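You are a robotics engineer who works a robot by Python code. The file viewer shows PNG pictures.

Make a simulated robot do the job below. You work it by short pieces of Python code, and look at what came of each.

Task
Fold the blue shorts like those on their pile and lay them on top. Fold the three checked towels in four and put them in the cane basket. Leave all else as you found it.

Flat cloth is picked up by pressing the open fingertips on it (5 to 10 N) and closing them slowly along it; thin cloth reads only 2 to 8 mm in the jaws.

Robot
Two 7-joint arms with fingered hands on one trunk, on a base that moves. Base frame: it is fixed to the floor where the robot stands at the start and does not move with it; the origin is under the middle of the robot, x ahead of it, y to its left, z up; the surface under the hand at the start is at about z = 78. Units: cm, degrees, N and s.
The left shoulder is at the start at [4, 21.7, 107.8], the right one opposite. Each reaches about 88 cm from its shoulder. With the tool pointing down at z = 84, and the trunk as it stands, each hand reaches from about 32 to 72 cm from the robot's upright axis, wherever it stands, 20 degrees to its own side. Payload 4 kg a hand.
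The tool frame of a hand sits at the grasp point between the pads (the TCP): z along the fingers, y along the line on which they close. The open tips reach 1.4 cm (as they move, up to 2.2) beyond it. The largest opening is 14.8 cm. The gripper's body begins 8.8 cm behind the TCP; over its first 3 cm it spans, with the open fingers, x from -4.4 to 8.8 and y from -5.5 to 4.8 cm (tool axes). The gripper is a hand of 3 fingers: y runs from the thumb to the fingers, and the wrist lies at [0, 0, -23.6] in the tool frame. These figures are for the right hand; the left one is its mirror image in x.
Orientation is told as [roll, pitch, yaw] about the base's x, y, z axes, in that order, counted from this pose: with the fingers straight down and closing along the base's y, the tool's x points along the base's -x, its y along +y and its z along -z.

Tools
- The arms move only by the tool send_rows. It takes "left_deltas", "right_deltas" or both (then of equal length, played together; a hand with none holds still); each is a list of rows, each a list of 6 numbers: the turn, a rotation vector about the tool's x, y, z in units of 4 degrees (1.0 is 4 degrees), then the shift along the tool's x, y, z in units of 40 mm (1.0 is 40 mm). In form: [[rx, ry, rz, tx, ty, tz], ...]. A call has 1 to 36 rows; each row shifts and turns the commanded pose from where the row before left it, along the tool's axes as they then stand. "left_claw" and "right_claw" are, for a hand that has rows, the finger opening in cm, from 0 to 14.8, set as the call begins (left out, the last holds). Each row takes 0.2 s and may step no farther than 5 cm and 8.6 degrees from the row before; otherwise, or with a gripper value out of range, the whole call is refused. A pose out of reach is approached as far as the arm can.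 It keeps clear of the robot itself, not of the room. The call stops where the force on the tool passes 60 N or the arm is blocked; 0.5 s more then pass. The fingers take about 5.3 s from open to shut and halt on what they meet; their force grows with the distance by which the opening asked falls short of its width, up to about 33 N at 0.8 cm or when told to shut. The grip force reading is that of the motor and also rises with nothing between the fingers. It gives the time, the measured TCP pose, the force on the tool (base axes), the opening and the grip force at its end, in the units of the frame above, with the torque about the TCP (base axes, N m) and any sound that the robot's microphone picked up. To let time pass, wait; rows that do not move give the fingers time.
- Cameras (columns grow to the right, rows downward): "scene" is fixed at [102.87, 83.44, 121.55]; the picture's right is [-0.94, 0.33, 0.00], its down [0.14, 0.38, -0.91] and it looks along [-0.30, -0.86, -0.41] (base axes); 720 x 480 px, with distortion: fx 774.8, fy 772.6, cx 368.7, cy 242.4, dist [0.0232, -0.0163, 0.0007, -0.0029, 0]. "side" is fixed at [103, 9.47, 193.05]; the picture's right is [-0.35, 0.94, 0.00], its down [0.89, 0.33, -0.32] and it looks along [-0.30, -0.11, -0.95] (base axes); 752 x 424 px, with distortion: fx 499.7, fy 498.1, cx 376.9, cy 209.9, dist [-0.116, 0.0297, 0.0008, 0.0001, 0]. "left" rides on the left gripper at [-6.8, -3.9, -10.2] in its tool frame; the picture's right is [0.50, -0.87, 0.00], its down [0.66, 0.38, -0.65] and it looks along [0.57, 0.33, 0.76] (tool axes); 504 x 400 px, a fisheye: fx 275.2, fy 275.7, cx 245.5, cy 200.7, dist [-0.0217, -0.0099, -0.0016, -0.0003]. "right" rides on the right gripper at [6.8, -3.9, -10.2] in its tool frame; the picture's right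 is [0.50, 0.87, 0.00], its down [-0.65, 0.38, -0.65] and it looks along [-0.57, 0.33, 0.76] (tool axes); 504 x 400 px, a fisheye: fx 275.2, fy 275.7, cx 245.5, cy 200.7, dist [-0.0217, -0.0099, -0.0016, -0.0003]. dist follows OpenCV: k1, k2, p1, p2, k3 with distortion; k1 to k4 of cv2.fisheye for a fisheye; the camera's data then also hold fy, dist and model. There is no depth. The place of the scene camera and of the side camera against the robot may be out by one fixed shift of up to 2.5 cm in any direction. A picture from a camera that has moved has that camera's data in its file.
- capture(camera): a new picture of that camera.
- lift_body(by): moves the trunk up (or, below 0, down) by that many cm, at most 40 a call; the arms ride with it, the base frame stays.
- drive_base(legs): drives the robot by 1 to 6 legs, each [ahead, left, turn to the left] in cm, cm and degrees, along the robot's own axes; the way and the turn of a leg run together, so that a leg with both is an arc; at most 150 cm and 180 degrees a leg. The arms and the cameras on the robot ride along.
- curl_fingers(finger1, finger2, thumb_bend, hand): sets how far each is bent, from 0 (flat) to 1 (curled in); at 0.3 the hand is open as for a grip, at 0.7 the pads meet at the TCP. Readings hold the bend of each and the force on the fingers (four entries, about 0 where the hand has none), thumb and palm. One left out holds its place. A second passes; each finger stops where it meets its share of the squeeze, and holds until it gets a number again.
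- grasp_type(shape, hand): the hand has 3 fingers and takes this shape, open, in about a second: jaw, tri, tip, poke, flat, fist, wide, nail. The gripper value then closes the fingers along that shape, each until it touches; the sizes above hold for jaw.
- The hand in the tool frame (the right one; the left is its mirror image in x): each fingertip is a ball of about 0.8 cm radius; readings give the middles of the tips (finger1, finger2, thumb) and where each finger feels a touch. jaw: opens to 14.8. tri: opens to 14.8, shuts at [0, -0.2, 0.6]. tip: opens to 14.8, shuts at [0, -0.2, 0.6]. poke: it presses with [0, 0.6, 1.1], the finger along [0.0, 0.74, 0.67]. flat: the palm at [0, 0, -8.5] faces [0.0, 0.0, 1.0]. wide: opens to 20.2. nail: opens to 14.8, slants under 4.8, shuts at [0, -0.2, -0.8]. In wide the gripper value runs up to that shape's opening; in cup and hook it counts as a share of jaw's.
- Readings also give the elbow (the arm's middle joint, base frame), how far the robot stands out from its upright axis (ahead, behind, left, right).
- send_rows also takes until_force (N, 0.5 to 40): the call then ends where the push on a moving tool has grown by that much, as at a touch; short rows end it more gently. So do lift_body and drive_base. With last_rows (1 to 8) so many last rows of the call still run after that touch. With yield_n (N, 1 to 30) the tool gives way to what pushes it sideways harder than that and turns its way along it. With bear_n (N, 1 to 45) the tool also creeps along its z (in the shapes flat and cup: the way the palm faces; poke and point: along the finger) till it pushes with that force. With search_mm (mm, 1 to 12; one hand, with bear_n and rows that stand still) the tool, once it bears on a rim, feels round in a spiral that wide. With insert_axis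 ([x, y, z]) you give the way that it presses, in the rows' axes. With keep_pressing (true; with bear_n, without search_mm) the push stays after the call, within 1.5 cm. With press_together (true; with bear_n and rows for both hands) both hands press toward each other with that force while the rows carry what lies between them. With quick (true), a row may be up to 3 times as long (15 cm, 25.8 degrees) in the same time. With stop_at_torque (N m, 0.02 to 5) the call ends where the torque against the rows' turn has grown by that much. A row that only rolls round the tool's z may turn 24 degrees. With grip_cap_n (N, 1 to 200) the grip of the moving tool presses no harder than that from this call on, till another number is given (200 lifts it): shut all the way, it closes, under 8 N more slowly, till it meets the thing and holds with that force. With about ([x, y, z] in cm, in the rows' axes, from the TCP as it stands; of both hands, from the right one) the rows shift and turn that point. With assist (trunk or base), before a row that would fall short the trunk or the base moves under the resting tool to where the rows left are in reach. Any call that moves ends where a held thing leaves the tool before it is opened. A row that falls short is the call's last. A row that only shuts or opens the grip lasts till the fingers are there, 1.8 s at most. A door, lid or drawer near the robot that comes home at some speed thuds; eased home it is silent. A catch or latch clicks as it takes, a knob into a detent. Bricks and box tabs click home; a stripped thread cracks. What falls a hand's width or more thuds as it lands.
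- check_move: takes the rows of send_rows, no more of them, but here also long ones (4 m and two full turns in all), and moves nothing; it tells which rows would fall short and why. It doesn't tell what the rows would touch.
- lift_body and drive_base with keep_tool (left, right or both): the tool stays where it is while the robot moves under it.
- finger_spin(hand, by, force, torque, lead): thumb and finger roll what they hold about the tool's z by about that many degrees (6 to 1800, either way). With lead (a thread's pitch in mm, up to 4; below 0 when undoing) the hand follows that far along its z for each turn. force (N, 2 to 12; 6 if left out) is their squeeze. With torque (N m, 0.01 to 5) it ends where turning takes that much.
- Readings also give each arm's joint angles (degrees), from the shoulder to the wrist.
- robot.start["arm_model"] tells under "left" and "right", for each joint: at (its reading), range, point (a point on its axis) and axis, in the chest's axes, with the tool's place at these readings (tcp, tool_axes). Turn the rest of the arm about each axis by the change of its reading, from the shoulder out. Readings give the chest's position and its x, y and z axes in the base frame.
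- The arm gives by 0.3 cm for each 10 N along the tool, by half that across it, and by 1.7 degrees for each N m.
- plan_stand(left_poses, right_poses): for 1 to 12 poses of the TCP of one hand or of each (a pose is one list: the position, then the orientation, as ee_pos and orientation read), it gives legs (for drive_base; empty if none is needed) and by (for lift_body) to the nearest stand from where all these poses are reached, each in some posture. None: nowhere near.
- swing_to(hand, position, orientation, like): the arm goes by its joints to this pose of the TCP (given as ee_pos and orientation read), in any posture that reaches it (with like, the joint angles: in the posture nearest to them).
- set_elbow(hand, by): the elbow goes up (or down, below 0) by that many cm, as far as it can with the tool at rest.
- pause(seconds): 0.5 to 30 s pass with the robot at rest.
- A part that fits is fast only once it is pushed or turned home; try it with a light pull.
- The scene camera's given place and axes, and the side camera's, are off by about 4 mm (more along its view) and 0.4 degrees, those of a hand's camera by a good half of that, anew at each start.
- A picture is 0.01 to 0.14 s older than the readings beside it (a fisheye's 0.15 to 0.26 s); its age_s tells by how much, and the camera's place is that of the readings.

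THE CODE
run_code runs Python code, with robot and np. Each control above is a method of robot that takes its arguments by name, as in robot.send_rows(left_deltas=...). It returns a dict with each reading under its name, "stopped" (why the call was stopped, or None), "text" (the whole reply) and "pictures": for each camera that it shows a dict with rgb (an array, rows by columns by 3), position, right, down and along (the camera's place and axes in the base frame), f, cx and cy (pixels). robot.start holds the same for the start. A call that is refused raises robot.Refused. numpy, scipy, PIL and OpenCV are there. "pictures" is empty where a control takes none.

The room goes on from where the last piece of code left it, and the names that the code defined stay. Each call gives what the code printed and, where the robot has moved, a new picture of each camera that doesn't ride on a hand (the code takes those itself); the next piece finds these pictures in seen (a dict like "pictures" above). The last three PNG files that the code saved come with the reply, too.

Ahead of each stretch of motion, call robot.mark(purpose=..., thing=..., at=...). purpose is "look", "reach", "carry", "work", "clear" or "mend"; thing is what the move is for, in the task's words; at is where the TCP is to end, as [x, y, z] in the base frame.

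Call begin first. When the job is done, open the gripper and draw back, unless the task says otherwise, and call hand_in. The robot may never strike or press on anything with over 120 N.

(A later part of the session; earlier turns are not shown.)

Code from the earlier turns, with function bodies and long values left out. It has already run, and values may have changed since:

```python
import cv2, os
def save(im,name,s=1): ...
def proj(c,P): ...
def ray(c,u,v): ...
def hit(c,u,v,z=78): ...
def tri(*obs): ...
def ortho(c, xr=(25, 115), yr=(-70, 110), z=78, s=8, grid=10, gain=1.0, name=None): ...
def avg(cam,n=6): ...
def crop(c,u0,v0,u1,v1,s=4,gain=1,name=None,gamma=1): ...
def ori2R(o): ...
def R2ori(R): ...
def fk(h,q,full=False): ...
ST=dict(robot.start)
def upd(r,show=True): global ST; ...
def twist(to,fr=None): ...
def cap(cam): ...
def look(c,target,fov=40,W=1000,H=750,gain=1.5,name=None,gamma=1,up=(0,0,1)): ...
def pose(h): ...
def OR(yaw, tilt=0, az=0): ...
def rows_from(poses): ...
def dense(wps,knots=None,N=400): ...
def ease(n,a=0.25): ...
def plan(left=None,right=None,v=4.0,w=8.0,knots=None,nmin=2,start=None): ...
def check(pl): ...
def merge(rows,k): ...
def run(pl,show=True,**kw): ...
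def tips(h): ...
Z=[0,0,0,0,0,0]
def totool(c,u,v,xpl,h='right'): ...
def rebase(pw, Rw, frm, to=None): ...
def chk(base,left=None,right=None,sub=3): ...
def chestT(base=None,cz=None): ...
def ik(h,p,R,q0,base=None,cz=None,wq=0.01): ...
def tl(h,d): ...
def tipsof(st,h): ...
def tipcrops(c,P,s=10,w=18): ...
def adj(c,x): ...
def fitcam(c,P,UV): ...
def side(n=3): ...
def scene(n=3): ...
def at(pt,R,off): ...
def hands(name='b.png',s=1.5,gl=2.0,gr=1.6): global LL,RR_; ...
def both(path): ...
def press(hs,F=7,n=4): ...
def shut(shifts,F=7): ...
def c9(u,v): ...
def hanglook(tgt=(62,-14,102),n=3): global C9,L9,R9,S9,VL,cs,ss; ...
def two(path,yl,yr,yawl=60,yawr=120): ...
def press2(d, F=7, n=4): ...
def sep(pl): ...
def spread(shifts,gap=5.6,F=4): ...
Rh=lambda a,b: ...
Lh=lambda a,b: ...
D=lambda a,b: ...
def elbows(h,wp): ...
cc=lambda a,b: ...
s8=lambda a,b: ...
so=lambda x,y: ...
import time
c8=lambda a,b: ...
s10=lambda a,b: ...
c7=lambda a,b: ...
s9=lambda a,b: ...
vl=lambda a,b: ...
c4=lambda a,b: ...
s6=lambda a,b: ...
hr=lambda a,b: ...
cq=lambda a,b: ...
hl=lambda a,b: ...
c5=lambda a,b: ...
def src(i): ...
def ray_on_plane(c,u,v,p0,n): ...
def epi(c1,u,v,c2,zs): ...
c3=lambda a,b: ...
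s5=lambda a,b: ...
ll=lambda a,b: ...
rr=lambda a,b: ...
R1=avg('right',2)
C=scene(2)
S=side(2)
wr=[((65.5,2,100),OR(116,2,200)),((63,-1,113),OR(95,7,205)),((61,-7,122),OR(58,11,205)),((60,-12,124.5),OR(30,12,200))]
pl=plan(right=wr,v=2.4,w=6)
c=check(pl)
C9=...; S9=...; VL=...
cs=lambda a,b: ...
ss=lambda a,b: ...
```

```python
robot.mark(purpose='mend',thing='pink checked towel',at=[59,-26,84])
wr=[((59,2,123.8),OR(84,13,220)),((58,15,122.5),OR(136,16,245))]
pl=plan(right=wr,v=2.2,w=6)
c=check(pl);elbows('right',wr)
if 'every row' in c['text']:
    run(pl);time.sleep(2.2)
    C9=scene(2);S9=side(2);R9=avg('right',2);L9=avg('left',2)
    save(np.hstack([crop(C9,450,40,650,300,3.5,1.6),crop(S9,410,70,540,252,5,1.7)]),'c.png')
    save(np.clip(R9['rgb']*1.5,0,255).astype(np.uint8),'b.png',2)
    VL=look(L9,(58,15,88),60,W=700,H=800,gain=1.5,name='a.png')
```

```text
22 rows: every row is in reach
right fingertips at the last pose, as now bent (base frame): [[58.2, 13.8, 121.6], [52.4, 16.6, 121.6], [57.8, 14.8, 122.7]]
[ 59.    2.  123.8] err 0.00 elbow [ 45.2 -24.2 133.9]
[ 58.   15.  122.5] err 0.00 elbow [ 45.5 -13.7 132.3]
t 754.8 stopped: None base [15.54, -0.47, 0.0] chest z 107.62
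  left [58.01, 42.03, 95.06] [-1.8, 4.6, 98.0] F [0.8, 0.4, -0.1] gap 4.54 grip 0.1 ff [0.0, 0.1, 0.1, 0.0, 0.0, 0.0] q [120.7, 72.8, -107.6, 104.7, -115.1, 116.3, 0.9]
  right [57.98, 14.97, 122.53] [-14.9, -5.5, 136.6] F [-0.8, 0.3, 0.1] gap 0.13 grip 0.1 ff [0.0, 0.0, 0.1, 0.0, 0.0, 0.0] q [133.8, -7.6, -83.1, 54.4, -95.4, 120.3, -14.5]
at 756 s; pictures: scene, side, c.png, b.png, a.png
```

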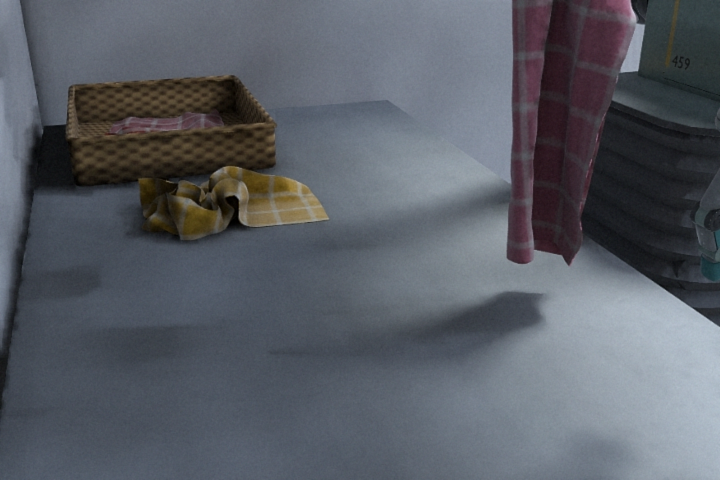

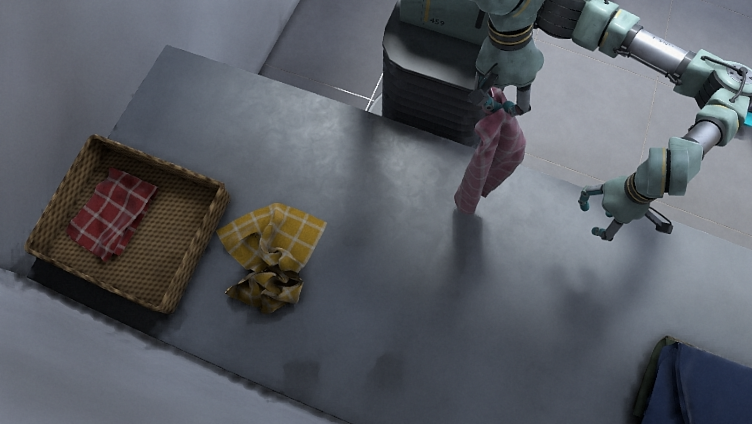

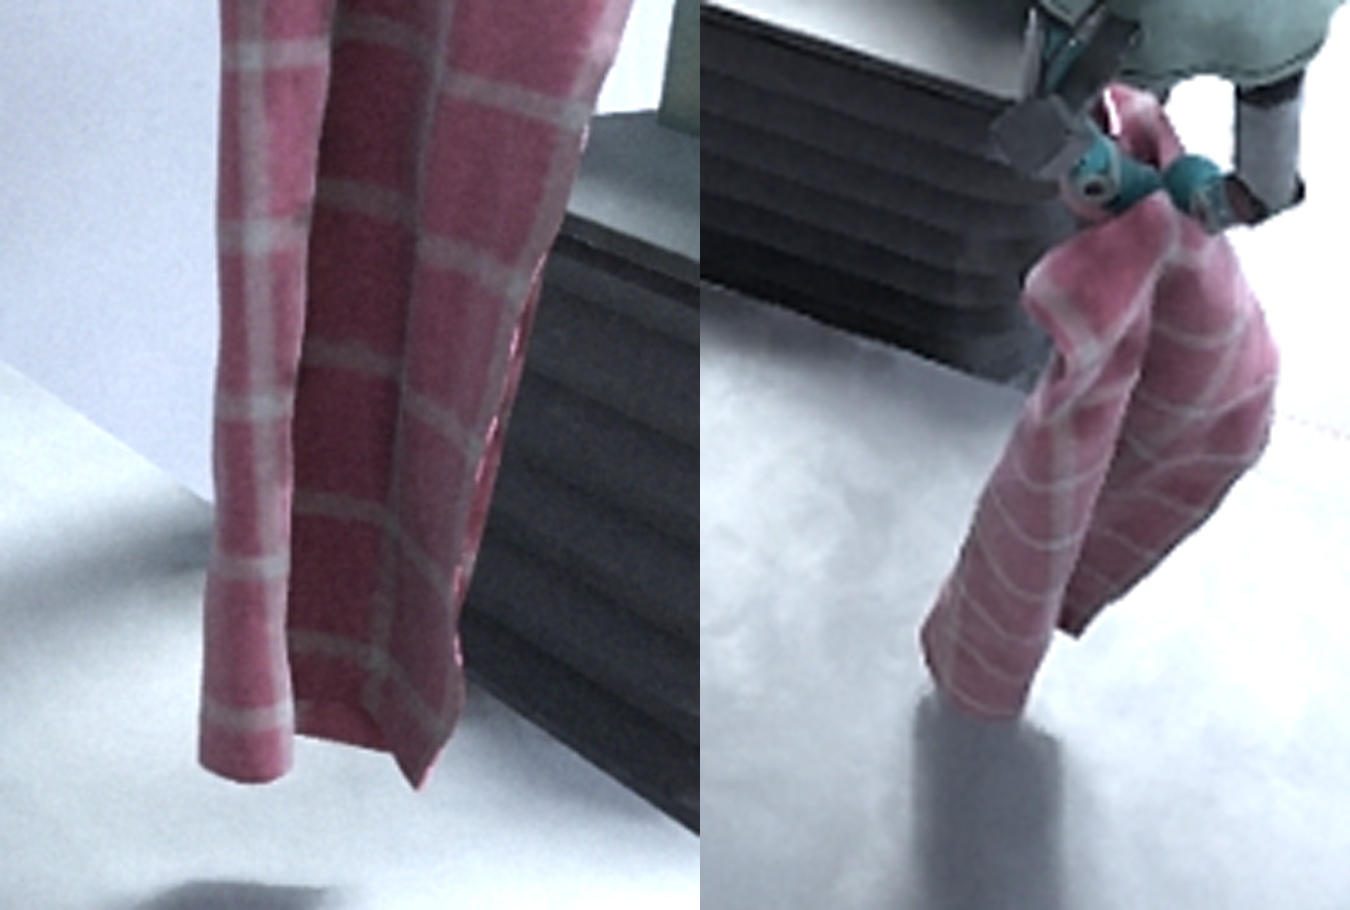

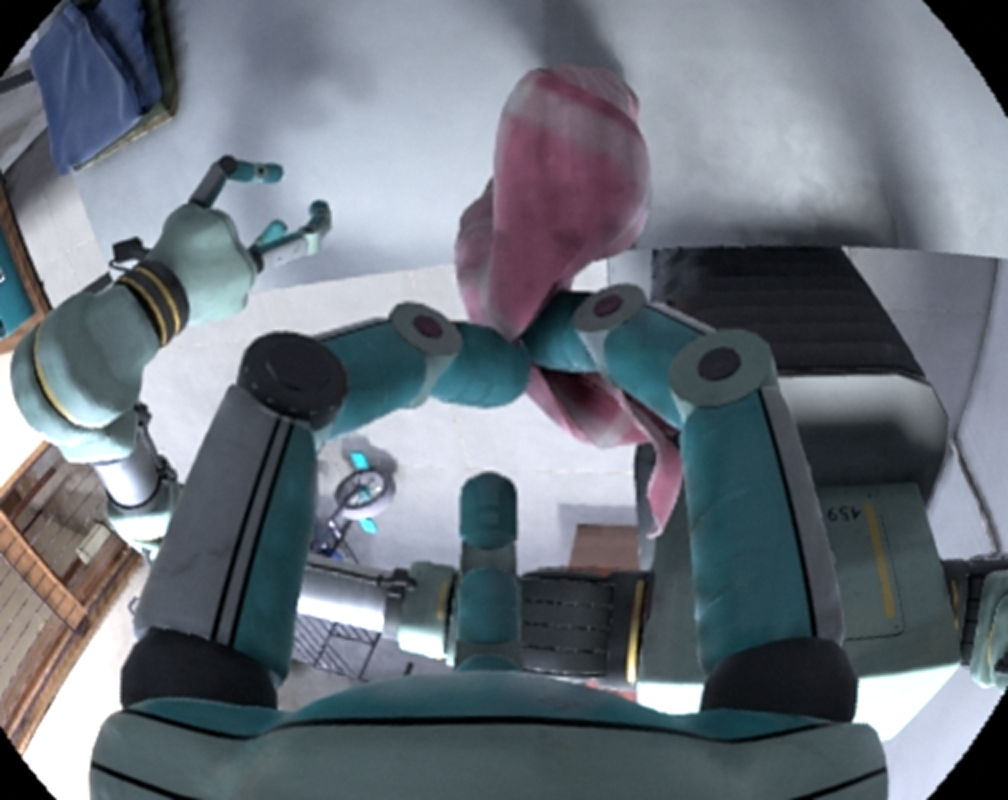

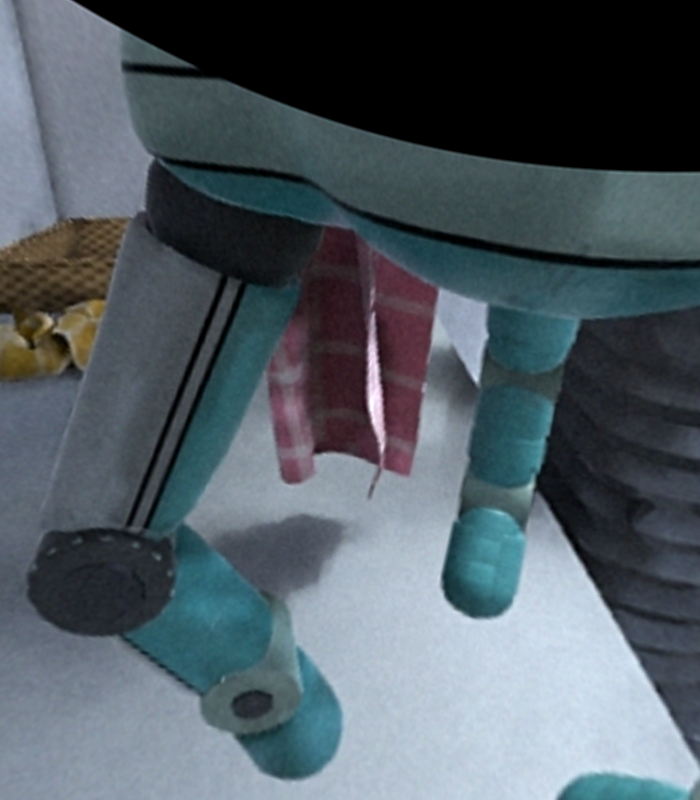

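```python
wr=[((58,13.5,118.3),OR(148,16,250)),((58,6.5,115.3),OR(150,18,258)),((58,-2.5,110.3),OR(145,21,265)),((58,-12.5,102.8),OR(135,25,270)),((58,-21.5,94),OR(126,28,270)),((58,-28.5,88),OR(120,30,270))]
pl=plan(right=wr,v=2.2,w=5)
c=check(pl);elbows('right',wr)
if 'every row' in c['text']:
    run(pl);time.sleep(2.0)
    C=scene(2);S=side(3)
    ortho(S,(42,80),(-36,26),z=78.2,s=16,grid=5,gain=1.3,name='a.png');hands(gl=1.3,gr=1.3)
    crop(C,350,100,660,360,3.5,1.3,'c.png')
```

```text
38 rows: every row is in reach
right fingertips at the last pose, as now bent (base frame): [[57.8, -29.3, 86.8], [53.2, -25.7, 88.9], [58.0, -28.8, 88.3]]
[ 58.   13.5 118.3] err 0.00 elbow [ 48.  -17.3 130.3]
[ 58.    6.5 115.3] err 0.00 elbow [ 50.3 -25.9 127.5]
[ 58.   -2.5 110.3] err 0.00 elbow [ 50.3 -36.  122.2]
[ 58.  -12.5 102.8] err 0.00 elbow [ 46.4 -46.2 115.1]
[ 58.  -21.5  94. ] err 0.00 elbow [ 39.6 -52.9 109.3]
[ 58.  -28.5  88. ] err 0.00 elbow [ 34.7 -55.6 107. ]
t 765.6 stopped: None base [15.54, -0.47, 0.0] chest z 107.62
  left [58.01, 41.94, 95.09] [-1.8, 4.6, 98.0] F [0.6, 0.4, -0.5] gap 4.54 grip 0.0 ff [0.1, 0.0, 0.0, 0.0, 0.0, 0.0] q [120.7, 72.9, -107.7, 104.5, -115.1, 116.2, 0.6]
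  right [58.15, -28.37, 88.01] [-16.1, -25.4, 124.1] F [-0.2, 1.1, 1.1] gap 0.11 grip 0.1 ff [0.0, 0.0, 0.0, 0.0, 0.0, 0.1] q [82.6, 70.6, -78.8, 110.7, -94.4, 90.3, -19.1]
at 766 s; pictures: scene, side, a.png, b.png, c.png
```

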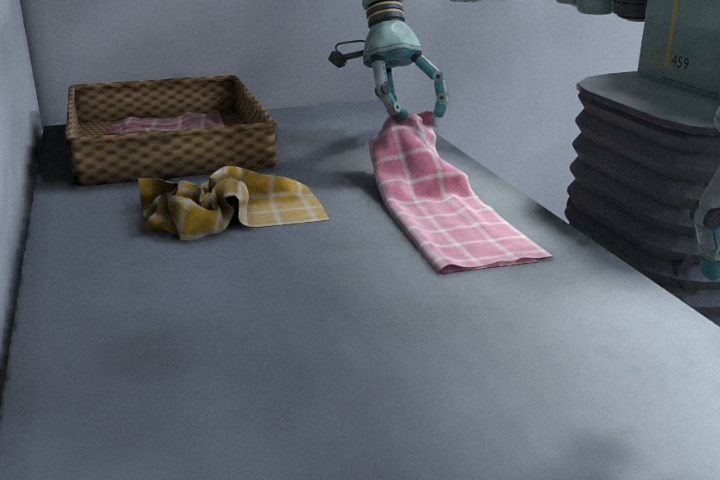

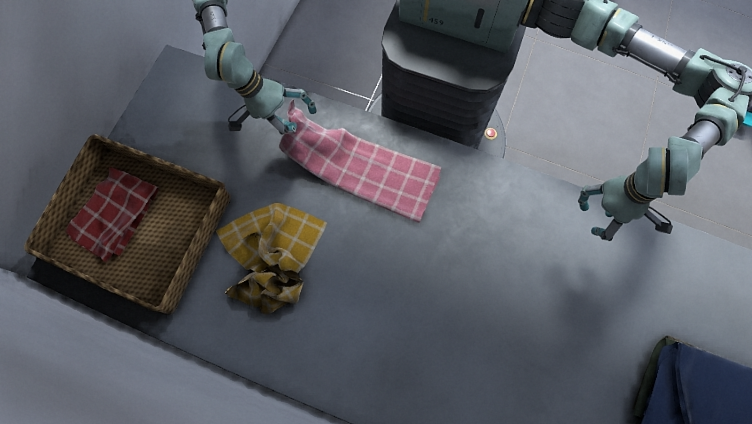

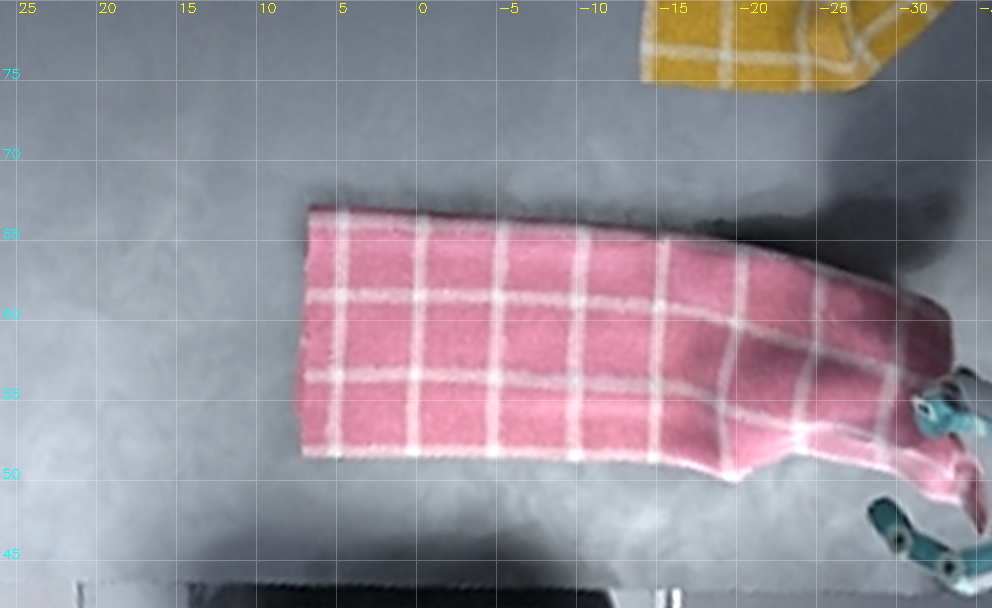

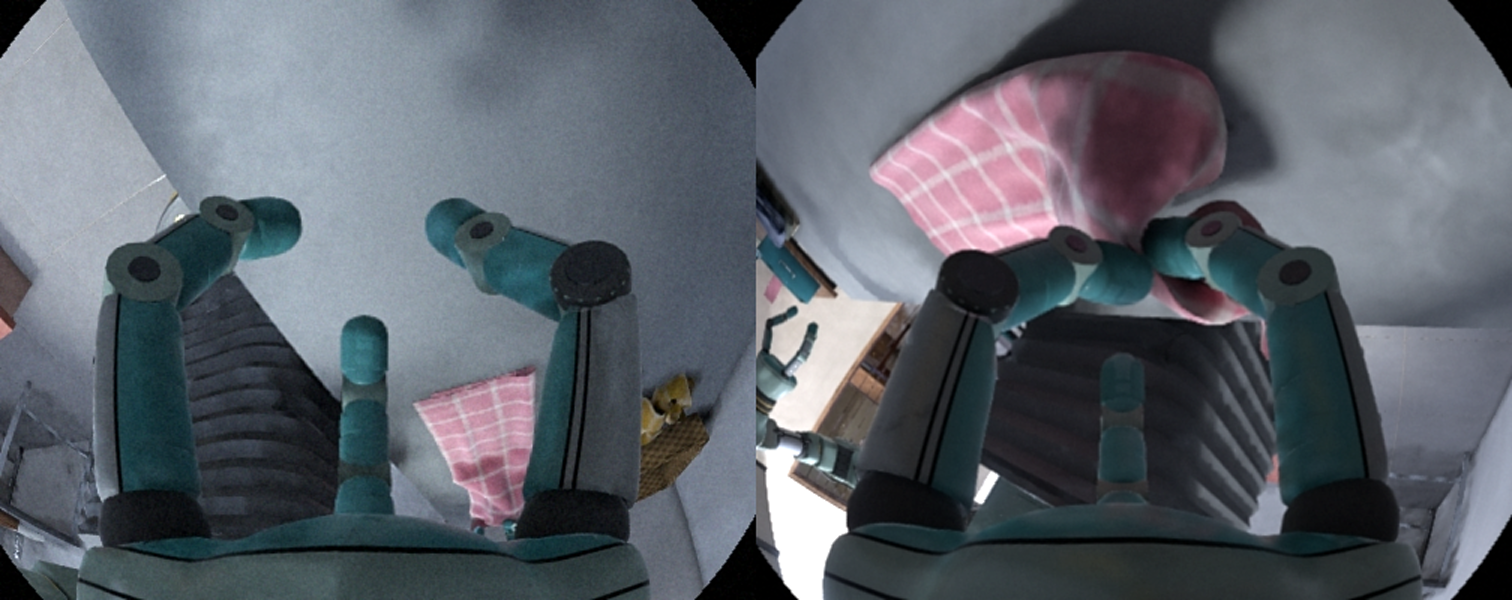

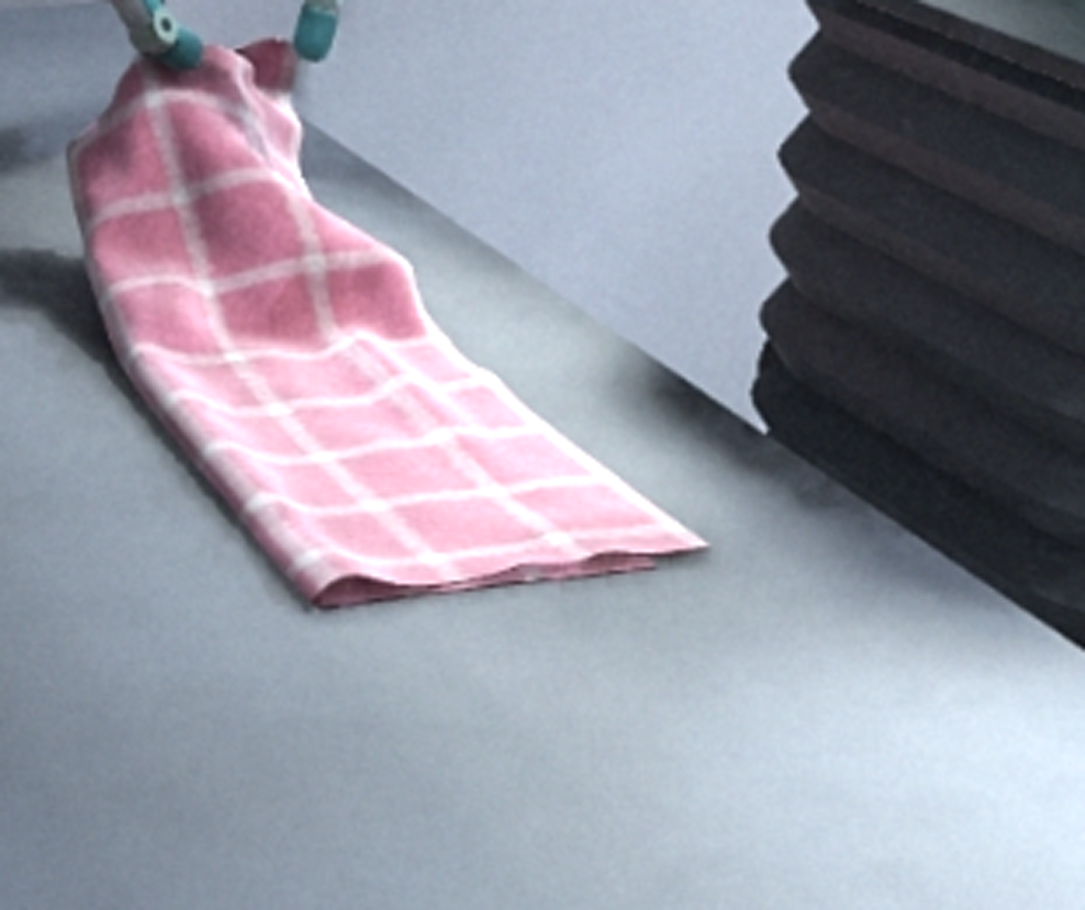

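```python
robot.mark(purpose='reach',thing='other end of the doubled pink towel',at=[59.2,0.2,79.6])
wl=[((58.5,22,91),OR(75,5,30)),((59,6,86),OR(55,8,-15)),((59.2,0.3,83.2),OR(49,9,-25))]
pl=plan(left=wl,v=3.6,w=7)
c=check(pl)
if 'every row' in c['text']:
    run(pl)
    upd(robot.curl_fingers(finger1=0.44,finger2=0.43,thumb_bend=0.69,hand='left'));print(ST['left_bend'],tips('left'))
    time.sleep(0.5)
    L1=avg('left',2)
    save(np.clip(L1['rgb']*1.2,0,255).astype(np.uint8),'b.png',2)
    im=ortho(L1,(48,72),(-10,14),z=78.7,s=36,grid=2,gain=1.2)
    for t in tips('left'): cv2.circle(im,(int((14-t[1])*36),int((72-t[0])*36)),10,(255,255,0),2)
    save(im,'a.png')
```

```text
15 rows: every row is in reach
left fingertips at the last pose, as now bent (base frame): [[59.8, 3.5, 82.6], [56.3, -0.6, 82.8], [61.6, -1.6, 82.0]]
t 770.3 stopped: None base [15.54, -0.47, 0.0] chest z 107.7
  left [59.37, 0.36, 83.0] [8.7, 2.5, 49.5] F [1.0, 0.8, 0.1] gap 4.54 grip 0.0 ff [0.0, 0.0, 0.1, 0.1, 0.0, 0.1] q [97.3, 11.5, -102.3, 95.6, -107.3, 100.3, 9.8]
  right [58.21, -28.52, 87.96] [-16.1, -25.5, 124.1] F [-0.7, 1.4, 0.9] gap 0.13 grip 0.0 ff [0.0, 0.0, 0.0, 0.0, 0.0, 0.1] q [82.6, 70.6, -78.8, 110.8, -94.4, 90.2, -19.0]
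t 771.3 stopped: None base [15.54, -0.47, 0.0] chest z 107.7
  left [59.37, 0.36, 83.0] [8.7, 2.5, 49.5] F [0.9, 0.5, -0.1] gap 4.64 grip 0.1 ff [0.1, 0.0, 0.0, 0.0, 0.1, 0.0] q [97.3, 11.6, -102.3, 95.6, -107.3, 100.3, 9.8]
  right [58.21, -28.54, 87.96] [-16.1, -25.5, 124.1] F [-0.6, 1.4, 1.2] gap 0.13 grip 0.1 ff [0.1, 0.0, 0.0, 0.0, 0.0, 0.0] q [82.6, 70.6, -78.8, 110.8, -94.4, 90.2, -19.1]
[0.44, 0.43, 0.69] [[60.38  5.86 82.62]
 [53.89 -1.51 83.06]
 [60.04 -0.26 82.28]]
at 771 s; pictures: scene, side, b.png, a.png
```

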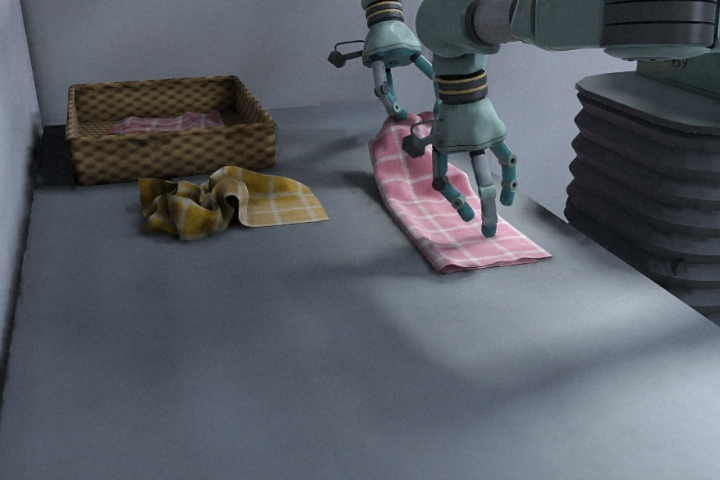

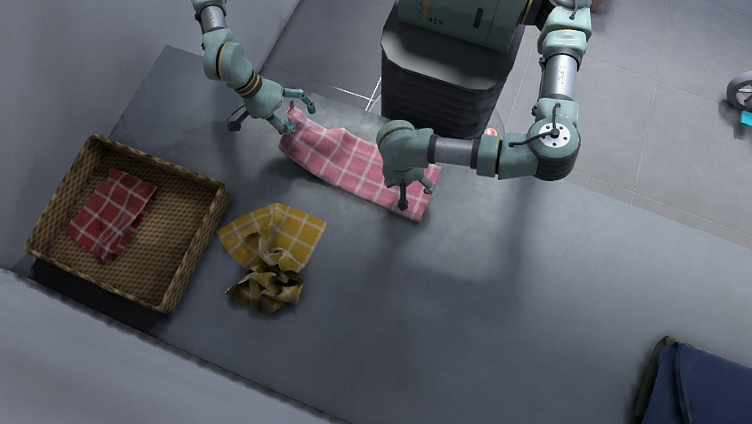

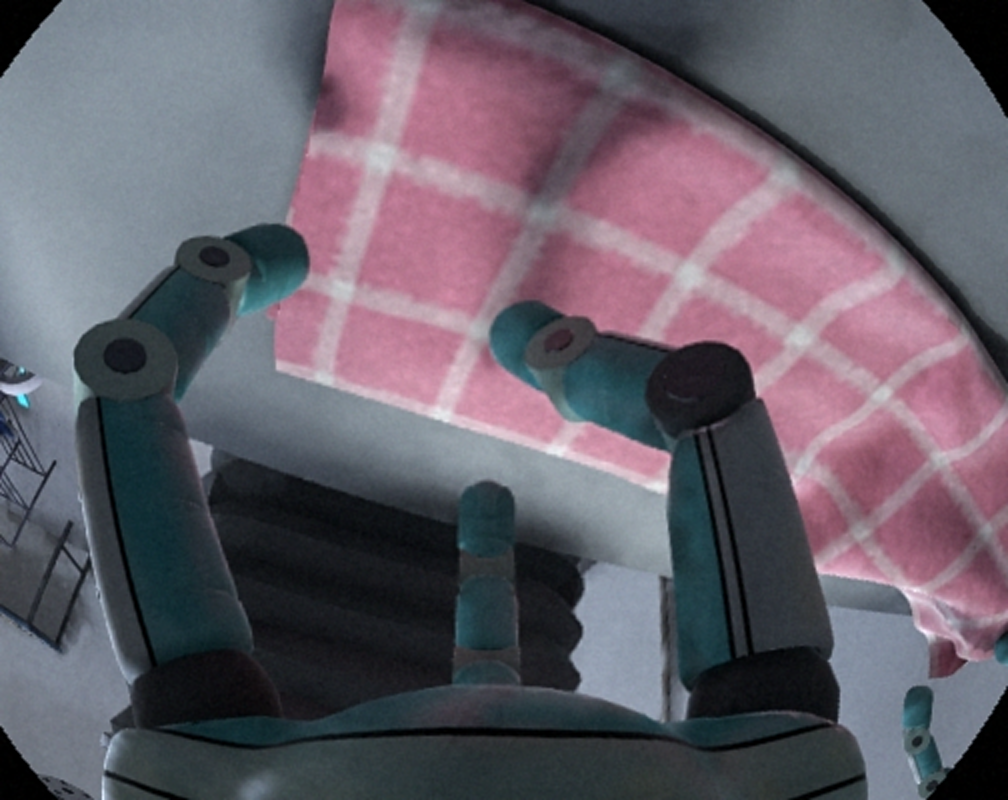

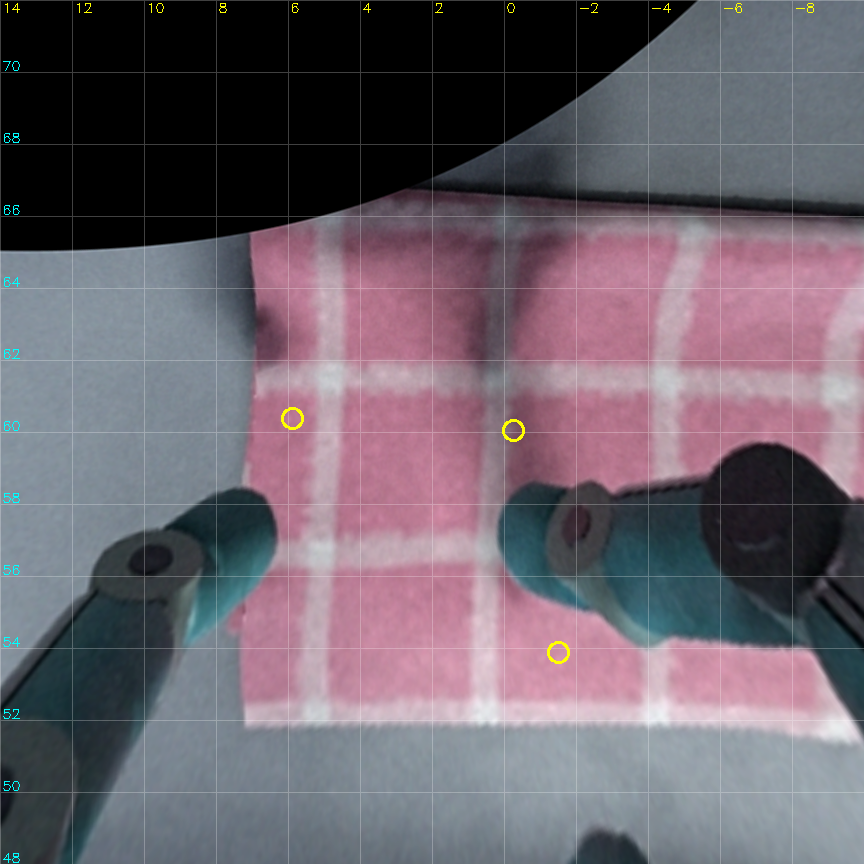

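```python
pl=plan(left=[((59.3,0.25,80.3),OR(49,8.5,-3))],v=1.2,w=3,nmin=3)
upd(robot.send_rows(left_deltas=pl['left_deltas']+[Z]*3,bear_n=9,keep_pressing=True))
if ST['left_wrist_force'][2]<6.5: upd(robot.send_rows(left_deltas=[Z]*3,bear_n=9,keep_pressing=True))
print(tips('left'),ST['left_wrist_torque'])
r=upd(robot.curl_fingers(finger1=0.78,thumb_bend=0.72,hand='left'));print(ST['left_bend'],ST['left_fingertips'])
time.sleep(1.0)
L1=cap('left');L1=avg('left',2)
save(np.clip(L1['rgb']*1.3,0,255).astype(np.uint8),'b.png',2)
C=scene(2);crop(C,390,150,610,320,5,1.3,'c.png')
```

```text
t 773.2 stopped: None base [15.54, -0.48, 0.0] chest z 107.7
  left [59.24, 0.26, 79.59] [6.8, 4.3, 49.3] F [2.1, 0.1, 10.7] gap 4.64 grip 0.1 ff [0.0, 0.1, 0.1, 0.0, 0.0, 0.0] q [92.9, 12.9, -102.7, 96.6, -109.8, 95.7, 11.7]
  right [58.18, -28.53, 87.97] [-16.1, -25.5, 124.1] F [-0.5, 1.9, 0.8] gap 0.13 grip 0.2 ff [0.1, 0.0, 0.1, 0.0, 0.0, 0.1] q [82.6, 70.5, -78.8, 110.7, -94.4, 90.2, -19.1]
[[60.18  5.8  79.07]
 [53.75 -1.6  79.71]
 [59.78 -0.24 79.  ]] [0.18, 0.0, 0.01]
t 774.6 stopped: None base [15.54, -0.48, 0.0] chest z 107.7
  left [59.18, 0.28, 79.43] [6.8, 4.8, 49.3] F [0.1, 0.8, 5.3] gap 0.09 grip 0.1 ff [0.0, 0.1, 0.0, 0.1, 0.1, 0.0] q [92.6, 13.2, -102.5, 96.7, -109.6, 95.4, 11.6]
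  right [58.18, -28.54, 87.98] [-16.2, -25.5, 124.1] F [-1.0, 1.6, 1.3] gap 0.11 grip 0.2 ff [0.0, 0.1, 0.0, 0.1, 0.1, 0.1] q [82.6, 70.6, -78.8, 110.8, -94.4, 90.2, -19.1]
[0.69, 0.43, 0.71] [[-1.08, 0.68, 0.18], [4.98, 2.9, 0.6], [-0.02, -0.52, 0.46]]
at 775 s; pictures: scene, side, b.png, c.png
```

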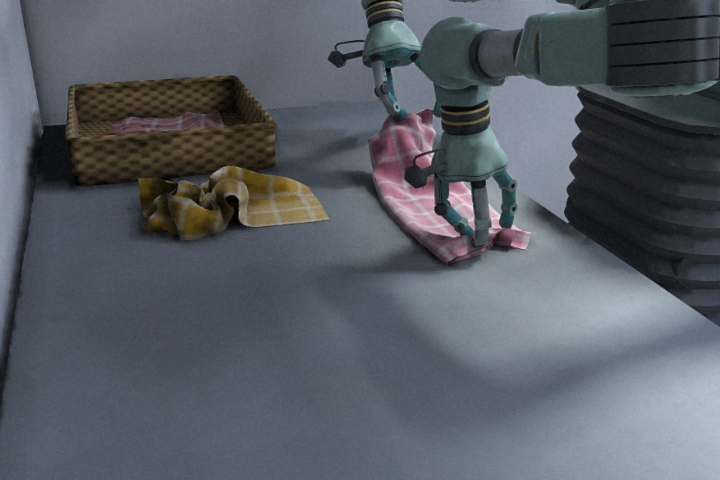

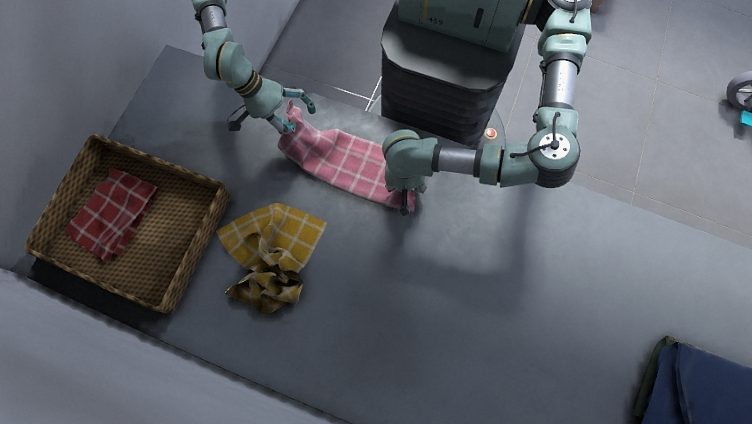

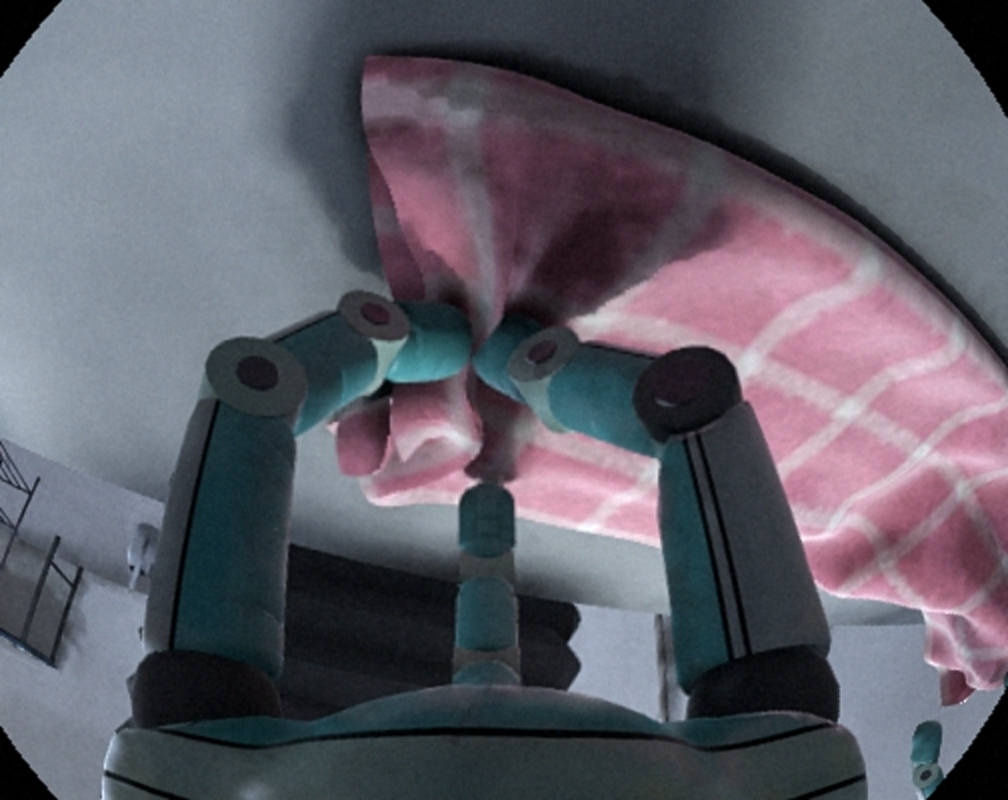

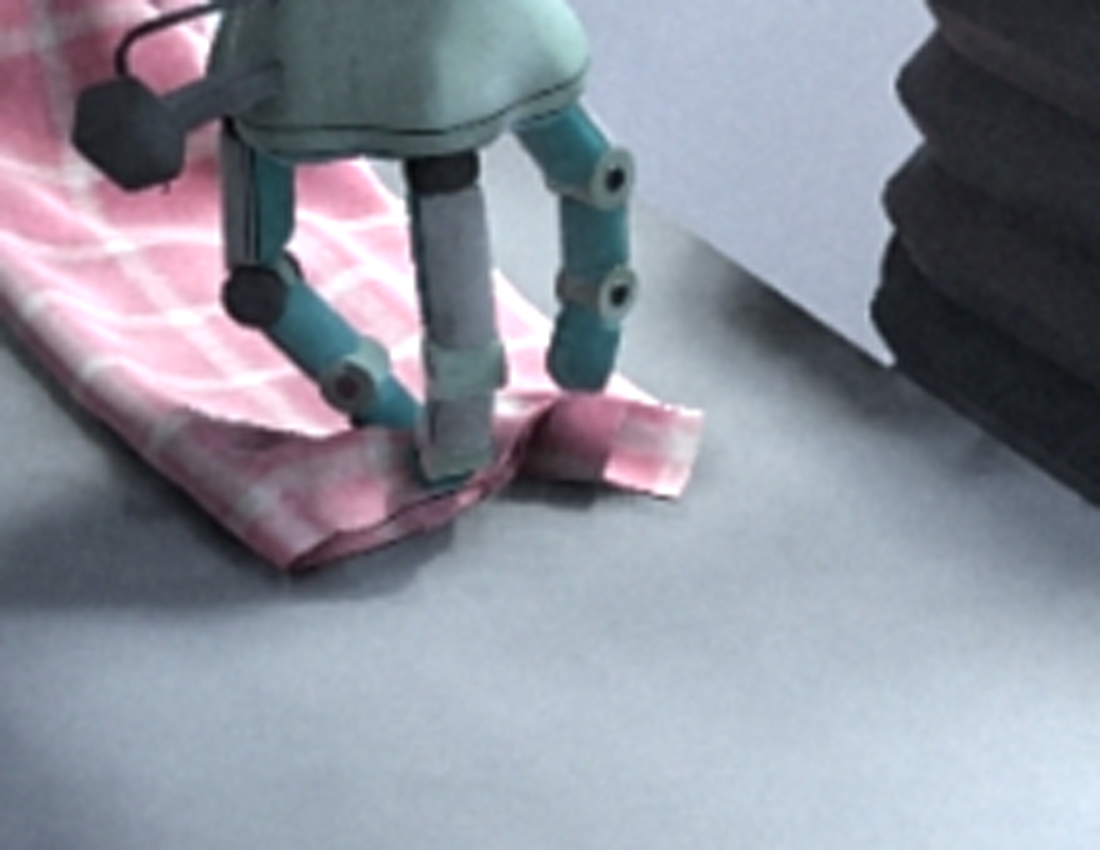

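```python
B=(21,-43,0)
WL=[((65,-42,95),OR(70,4,100)),((64,-42,106),OR(98,12,110)),((76,-45,103),OR(120,25,120)),((84.5,-47,95),OR(133,25,130)),((86.5,-48,86),OR(136,15,155)),((86.6,-48,80),OR(136,11,175))]
WR=[((70,-64,98),OR(140,22,250)),((81,-54,107),OR(170,26,215)),((96,-51,106),OR(195,45,213)),((103,-49.5,104),OR(205,57,215)),((103.5,-49,101),OR(207,57,215)),((103.5,-48.5,99.5),OR(207,56,213))]
r=chk(B,left=WL,right=WR,sub=4)
```

```text
every row is in reach
left fingertips at the last pose, as now bent (base frame): [[80.0, -5.2, 79.2], [82.8, -11.0, 79.6], [81.5, -5.1, 79.4]]
right fingertips at the last pose, as now bent (base frame): [[99.6, -6.3, 100.0], [97.3, -9.3, 94.8], [97.9, -6.3, 99.7]]
at 775 s; pictures: scene, side
```

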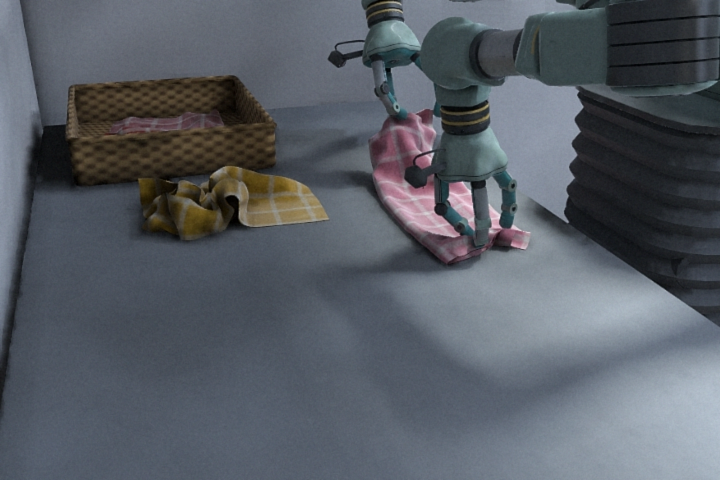

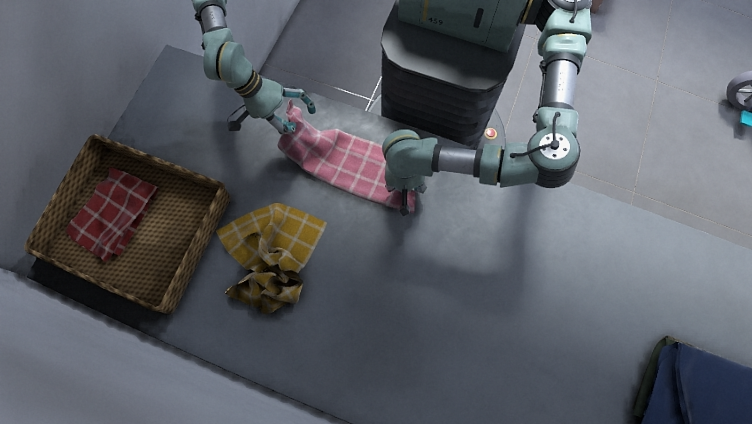

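```python
def hand_spheres(h,p,R,bend):
    sx=1 if h=='right' else -1
    S_=[]
    for zt,rad in [(-10.5,5.6),(-13.5,5.2),(-17,4.0),(-20,4.6),(-23.6,6.3)]: S_.append((np.array([0,0,zt]),rad))
    S_.append((np.array([6.8*sx*1.1,-3.9*1.1,-11]),2.2))
    for d,b in zip([(0.866*sx,0.5),(-0.866*sx,0.5),(0,-1)],bend):
        r=max(0.9,3.6+(0.55-b)*17.7);rk=5.0+0.42*(r-0.9)
        for rr_,zt in [(r,0.6),((r+rk)/2+0.3,-2),(rk,-4.6),((rk+4.3)/2,-7)]: S_.append((np.array([d[0]*rr_,d[1]*rr_,zt]),0.95))
    return [(p+R@c,r) for c,r in S_]
def arm_spheres(h,p,R,q,base,bend):
    q,e,pts=ik(h,p,R,q,base=base)
    S_=hand_spheres(h,p,R,bend);w=p-23.6*R[:,2];el=pts[3]
    for t in np.linspace(0.12,1,7): S_.append((w+(el-w)*t,5.3 if t<0.9 else 6.5))
    return q,e,el,S_
def basket_clear(S_):
    # walls as boxes
    bx=[((75.8,-76.5,78),(77.4,-37.6,86.5)),((107.2,-76.5,78),(108.7,-37.6,86.5)),((75.8,-39.1,78),(108.7,-37.6,86.5)),((75.8,-76.5,78),(108.7,-75,86.5))]
    m=99
    for c,r in S_:
        for lo,hi in bx: m=min(m,np.linalg.norm(np.maximum(0,np.maximum(np.array(lo)-c,c-np.array(hi))))-r)
    return m
def clear2(base,WL,WR,bl=(0.7,0.43,0.7),br=(0.7,0.43,0.7),sub=2):
    ql=np.array(ST['left_joint angles']);qr=np.array(ST['right_joint angles'])
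    fl=dense([(np.array(p,float),R) for p,R in WL],np.arange(len(WL)));fr=dense([(np.array(p,float),R) for p,R in WR],np.arange(len(WR)))
    for s in np.linspace(0,1,sub*(len(WL)-1)+1):
        pl_,Rl=fl[0](s),fl[1](s).as_matrix();pr_,Rr=fr[0](s),fr[1](s).as_matrix()
        ql,el,Ll,SL=arm_spheres('left',pl_,Rl,ql,base,bl);qr,er,Lr,SR=arm_spheres('right',pr_,Rr,qr,base,br)
        d=min(np.linalg.norm(a-b)-r1-r2 for a,r1 in SL for b,r2 in SR)
        print(pl_.round(1),pr_.round(1),'sep %.1f arms %.1f basket L %.1f R %.1f err %.2f %.2f elbowR y %.1f'%(np.linalg.norm(pl_-pr_),d,basket_clear(SL),basket_clear(SR),el,er,Lr[1]))
clear2(B,WL,WR)
```

```text
[ 65. -42.  95.] [ 70. -64.  98.] sep 22.8 arms 15.3 basket L 11.7 R 11.0 err 0.00 0.00 elbowR y -92.3
[ 64.1 -42.  102.8] [ 75.  -57.9 104.2] sep 19.3 arms 11.0 basket L 18.1 R 15.9 err 0.00 0.00 elbowR y -85.9
[ 64. -42. 106.] [ 81. -54. 107.] sep 20.8 arms 10.6 basket L 20.9 R 16.6 err 0.00 0.00 elbowR y -80.7
[ 68.8 -43.2 105. ] [ 88.9 -52.2 106.7] sep 22.1 arms 11.2 basket L 18.1 R 17.2 err 0.00 0.00 elbowR y -77.8
[ 76. -45. 103.] [ 96. -51. 106.] sep 21.1 arms 9.6 basket L 14.7 R 19.3 err 0.00 0.00 elbowR y -74.9
[ 81.1 -46.1  99.5] [100.6 -50.1 105.1] sep 20.7 arms 8.3 basket L 11.5 R 15.3 err 0.00 0.00 elbowR y -71.6
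[ 84.5 -47.   95. ] [103.  -49.5 104. ] sep 20.7 arms 7.4 basket L 8.9 R 12.7 err 0.00 0.00 elbowR y -70.3
[ 85.9 -47.7  90.3] [103.4 -49.2 102.4] sep 21.3 arms 6.4 basket L 5.9 R 11.1 err 0.00 0.00 elbowR y -69.8
[ 86.5 -48.   86. ] [103.5 -49.  101. ] sep 22.7 arms 4.4 basket L 3.3 R 9.7 err 0.00 0.00 elbowR y -69.7
[ 86.6 -48.   82.7] [103.5 -48.8 100.1] sep 24.3 arms 3.6 basket L 2.5 R 9.0 err 0.00 0.00 elbowR y -69.6
[ 86.6 -48.   80. ] [103.5 -48.5  99.5] sep 25.8 arms 2.9 basket L 1.5 R 8.5 err 0.00 0.00 elbowR y -69.4
at 775 s; pictures: none, as the robot has not moved
```

```python
wl=[((59.3,-0.3,83.5),OR(50,6,-3)),((59.6,-1.2,94),OR(56,2,60)),((61,-2,105),OR(78,10,110)),((66.5,-3.5,106),OR(112,22,118))]
wr=[((58.3,-27.5,90),OR(121,29,270)),((60,-24.5,98.5),OR(128,25,262)),((69,-21,106),OR(152,25,238)),((86.5,-10.5,107),OR(188,40,212))]
pl=plan(left=wl,right=wr,v=2.2,w=5,knots=[0,0.5,1.6,3,5])
c=check(pl);print(sep(pl).round(1))
if 'every row' in c['text']:
    robot.mark(purpose='carry',thing='pink checked towel',at=[86.6,-47.3,80])
    run(pl);time.sleep(1.5)
    print(ST['stands out'],ST['right_elbow'])
    C=scene(2);S=side(2)
    save(np.hstack([crop(C,200,0,480,220,3.5,1.7),crop(S,290,130,450,284,5,1.6)]),'c.png');hands(gl=1.6,gr=1.6)
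```

```text
30 rows: every row is in reach
left fingertips at the last pose, as now bent (base frame): [[65.6, -2.8, 105.1], [65.6, -9.0, 107.0], [67.0, -3.3, 105.4]]
right fingertips at the last pose, as now bent (base frame): [[88.0, -11.2, 106.9], [83.5, -13.2, 102.8], [86.4, -10.8, 107.3]]
[29.9 29.6 29.2 28.6 28.  27.3 26.5 25.7 24.9 24.2 23.4 22.8 22.2 21.7 21.3 21.  20.8 20.5 20.2 20.  19.8 19.7 19.7 19.8 20.  20.3 20.6 20.8 21.1 21.2]
t 781.6 stopped: None base [15.54, -0.47, 0.0] chest z 107.7
  left [66.47, -3.32, 105.74] [-2.1, 21.9, 111.4] F [0.5, 1.1, -0.4] gap 0.07 grip 0.2 ff [0.0, 0.0, 0.1, 0.0, 0.1, 0.0] q [109.6, 18.4, -81.0, 91.5, -106.4, 99.3, 67.9]
  right [86.64, -10.61, 106.98] [-19.2, 36.0, -178.8] F [-0.3, 0.7, 1.3] gap 0.13 grip 0.1 ff [0.0, 0.0, 0.1, 0.0, 0.1, 0.0] q [103.7, 26.1, -80.8, 70.2, -116.7, 81.9, -74.5]
[74.0, 28.0, 37.0, 42.0] [52.8, -35.5, 116.3]
at 783 s; pictures: scene, side, c.png, b.png
```

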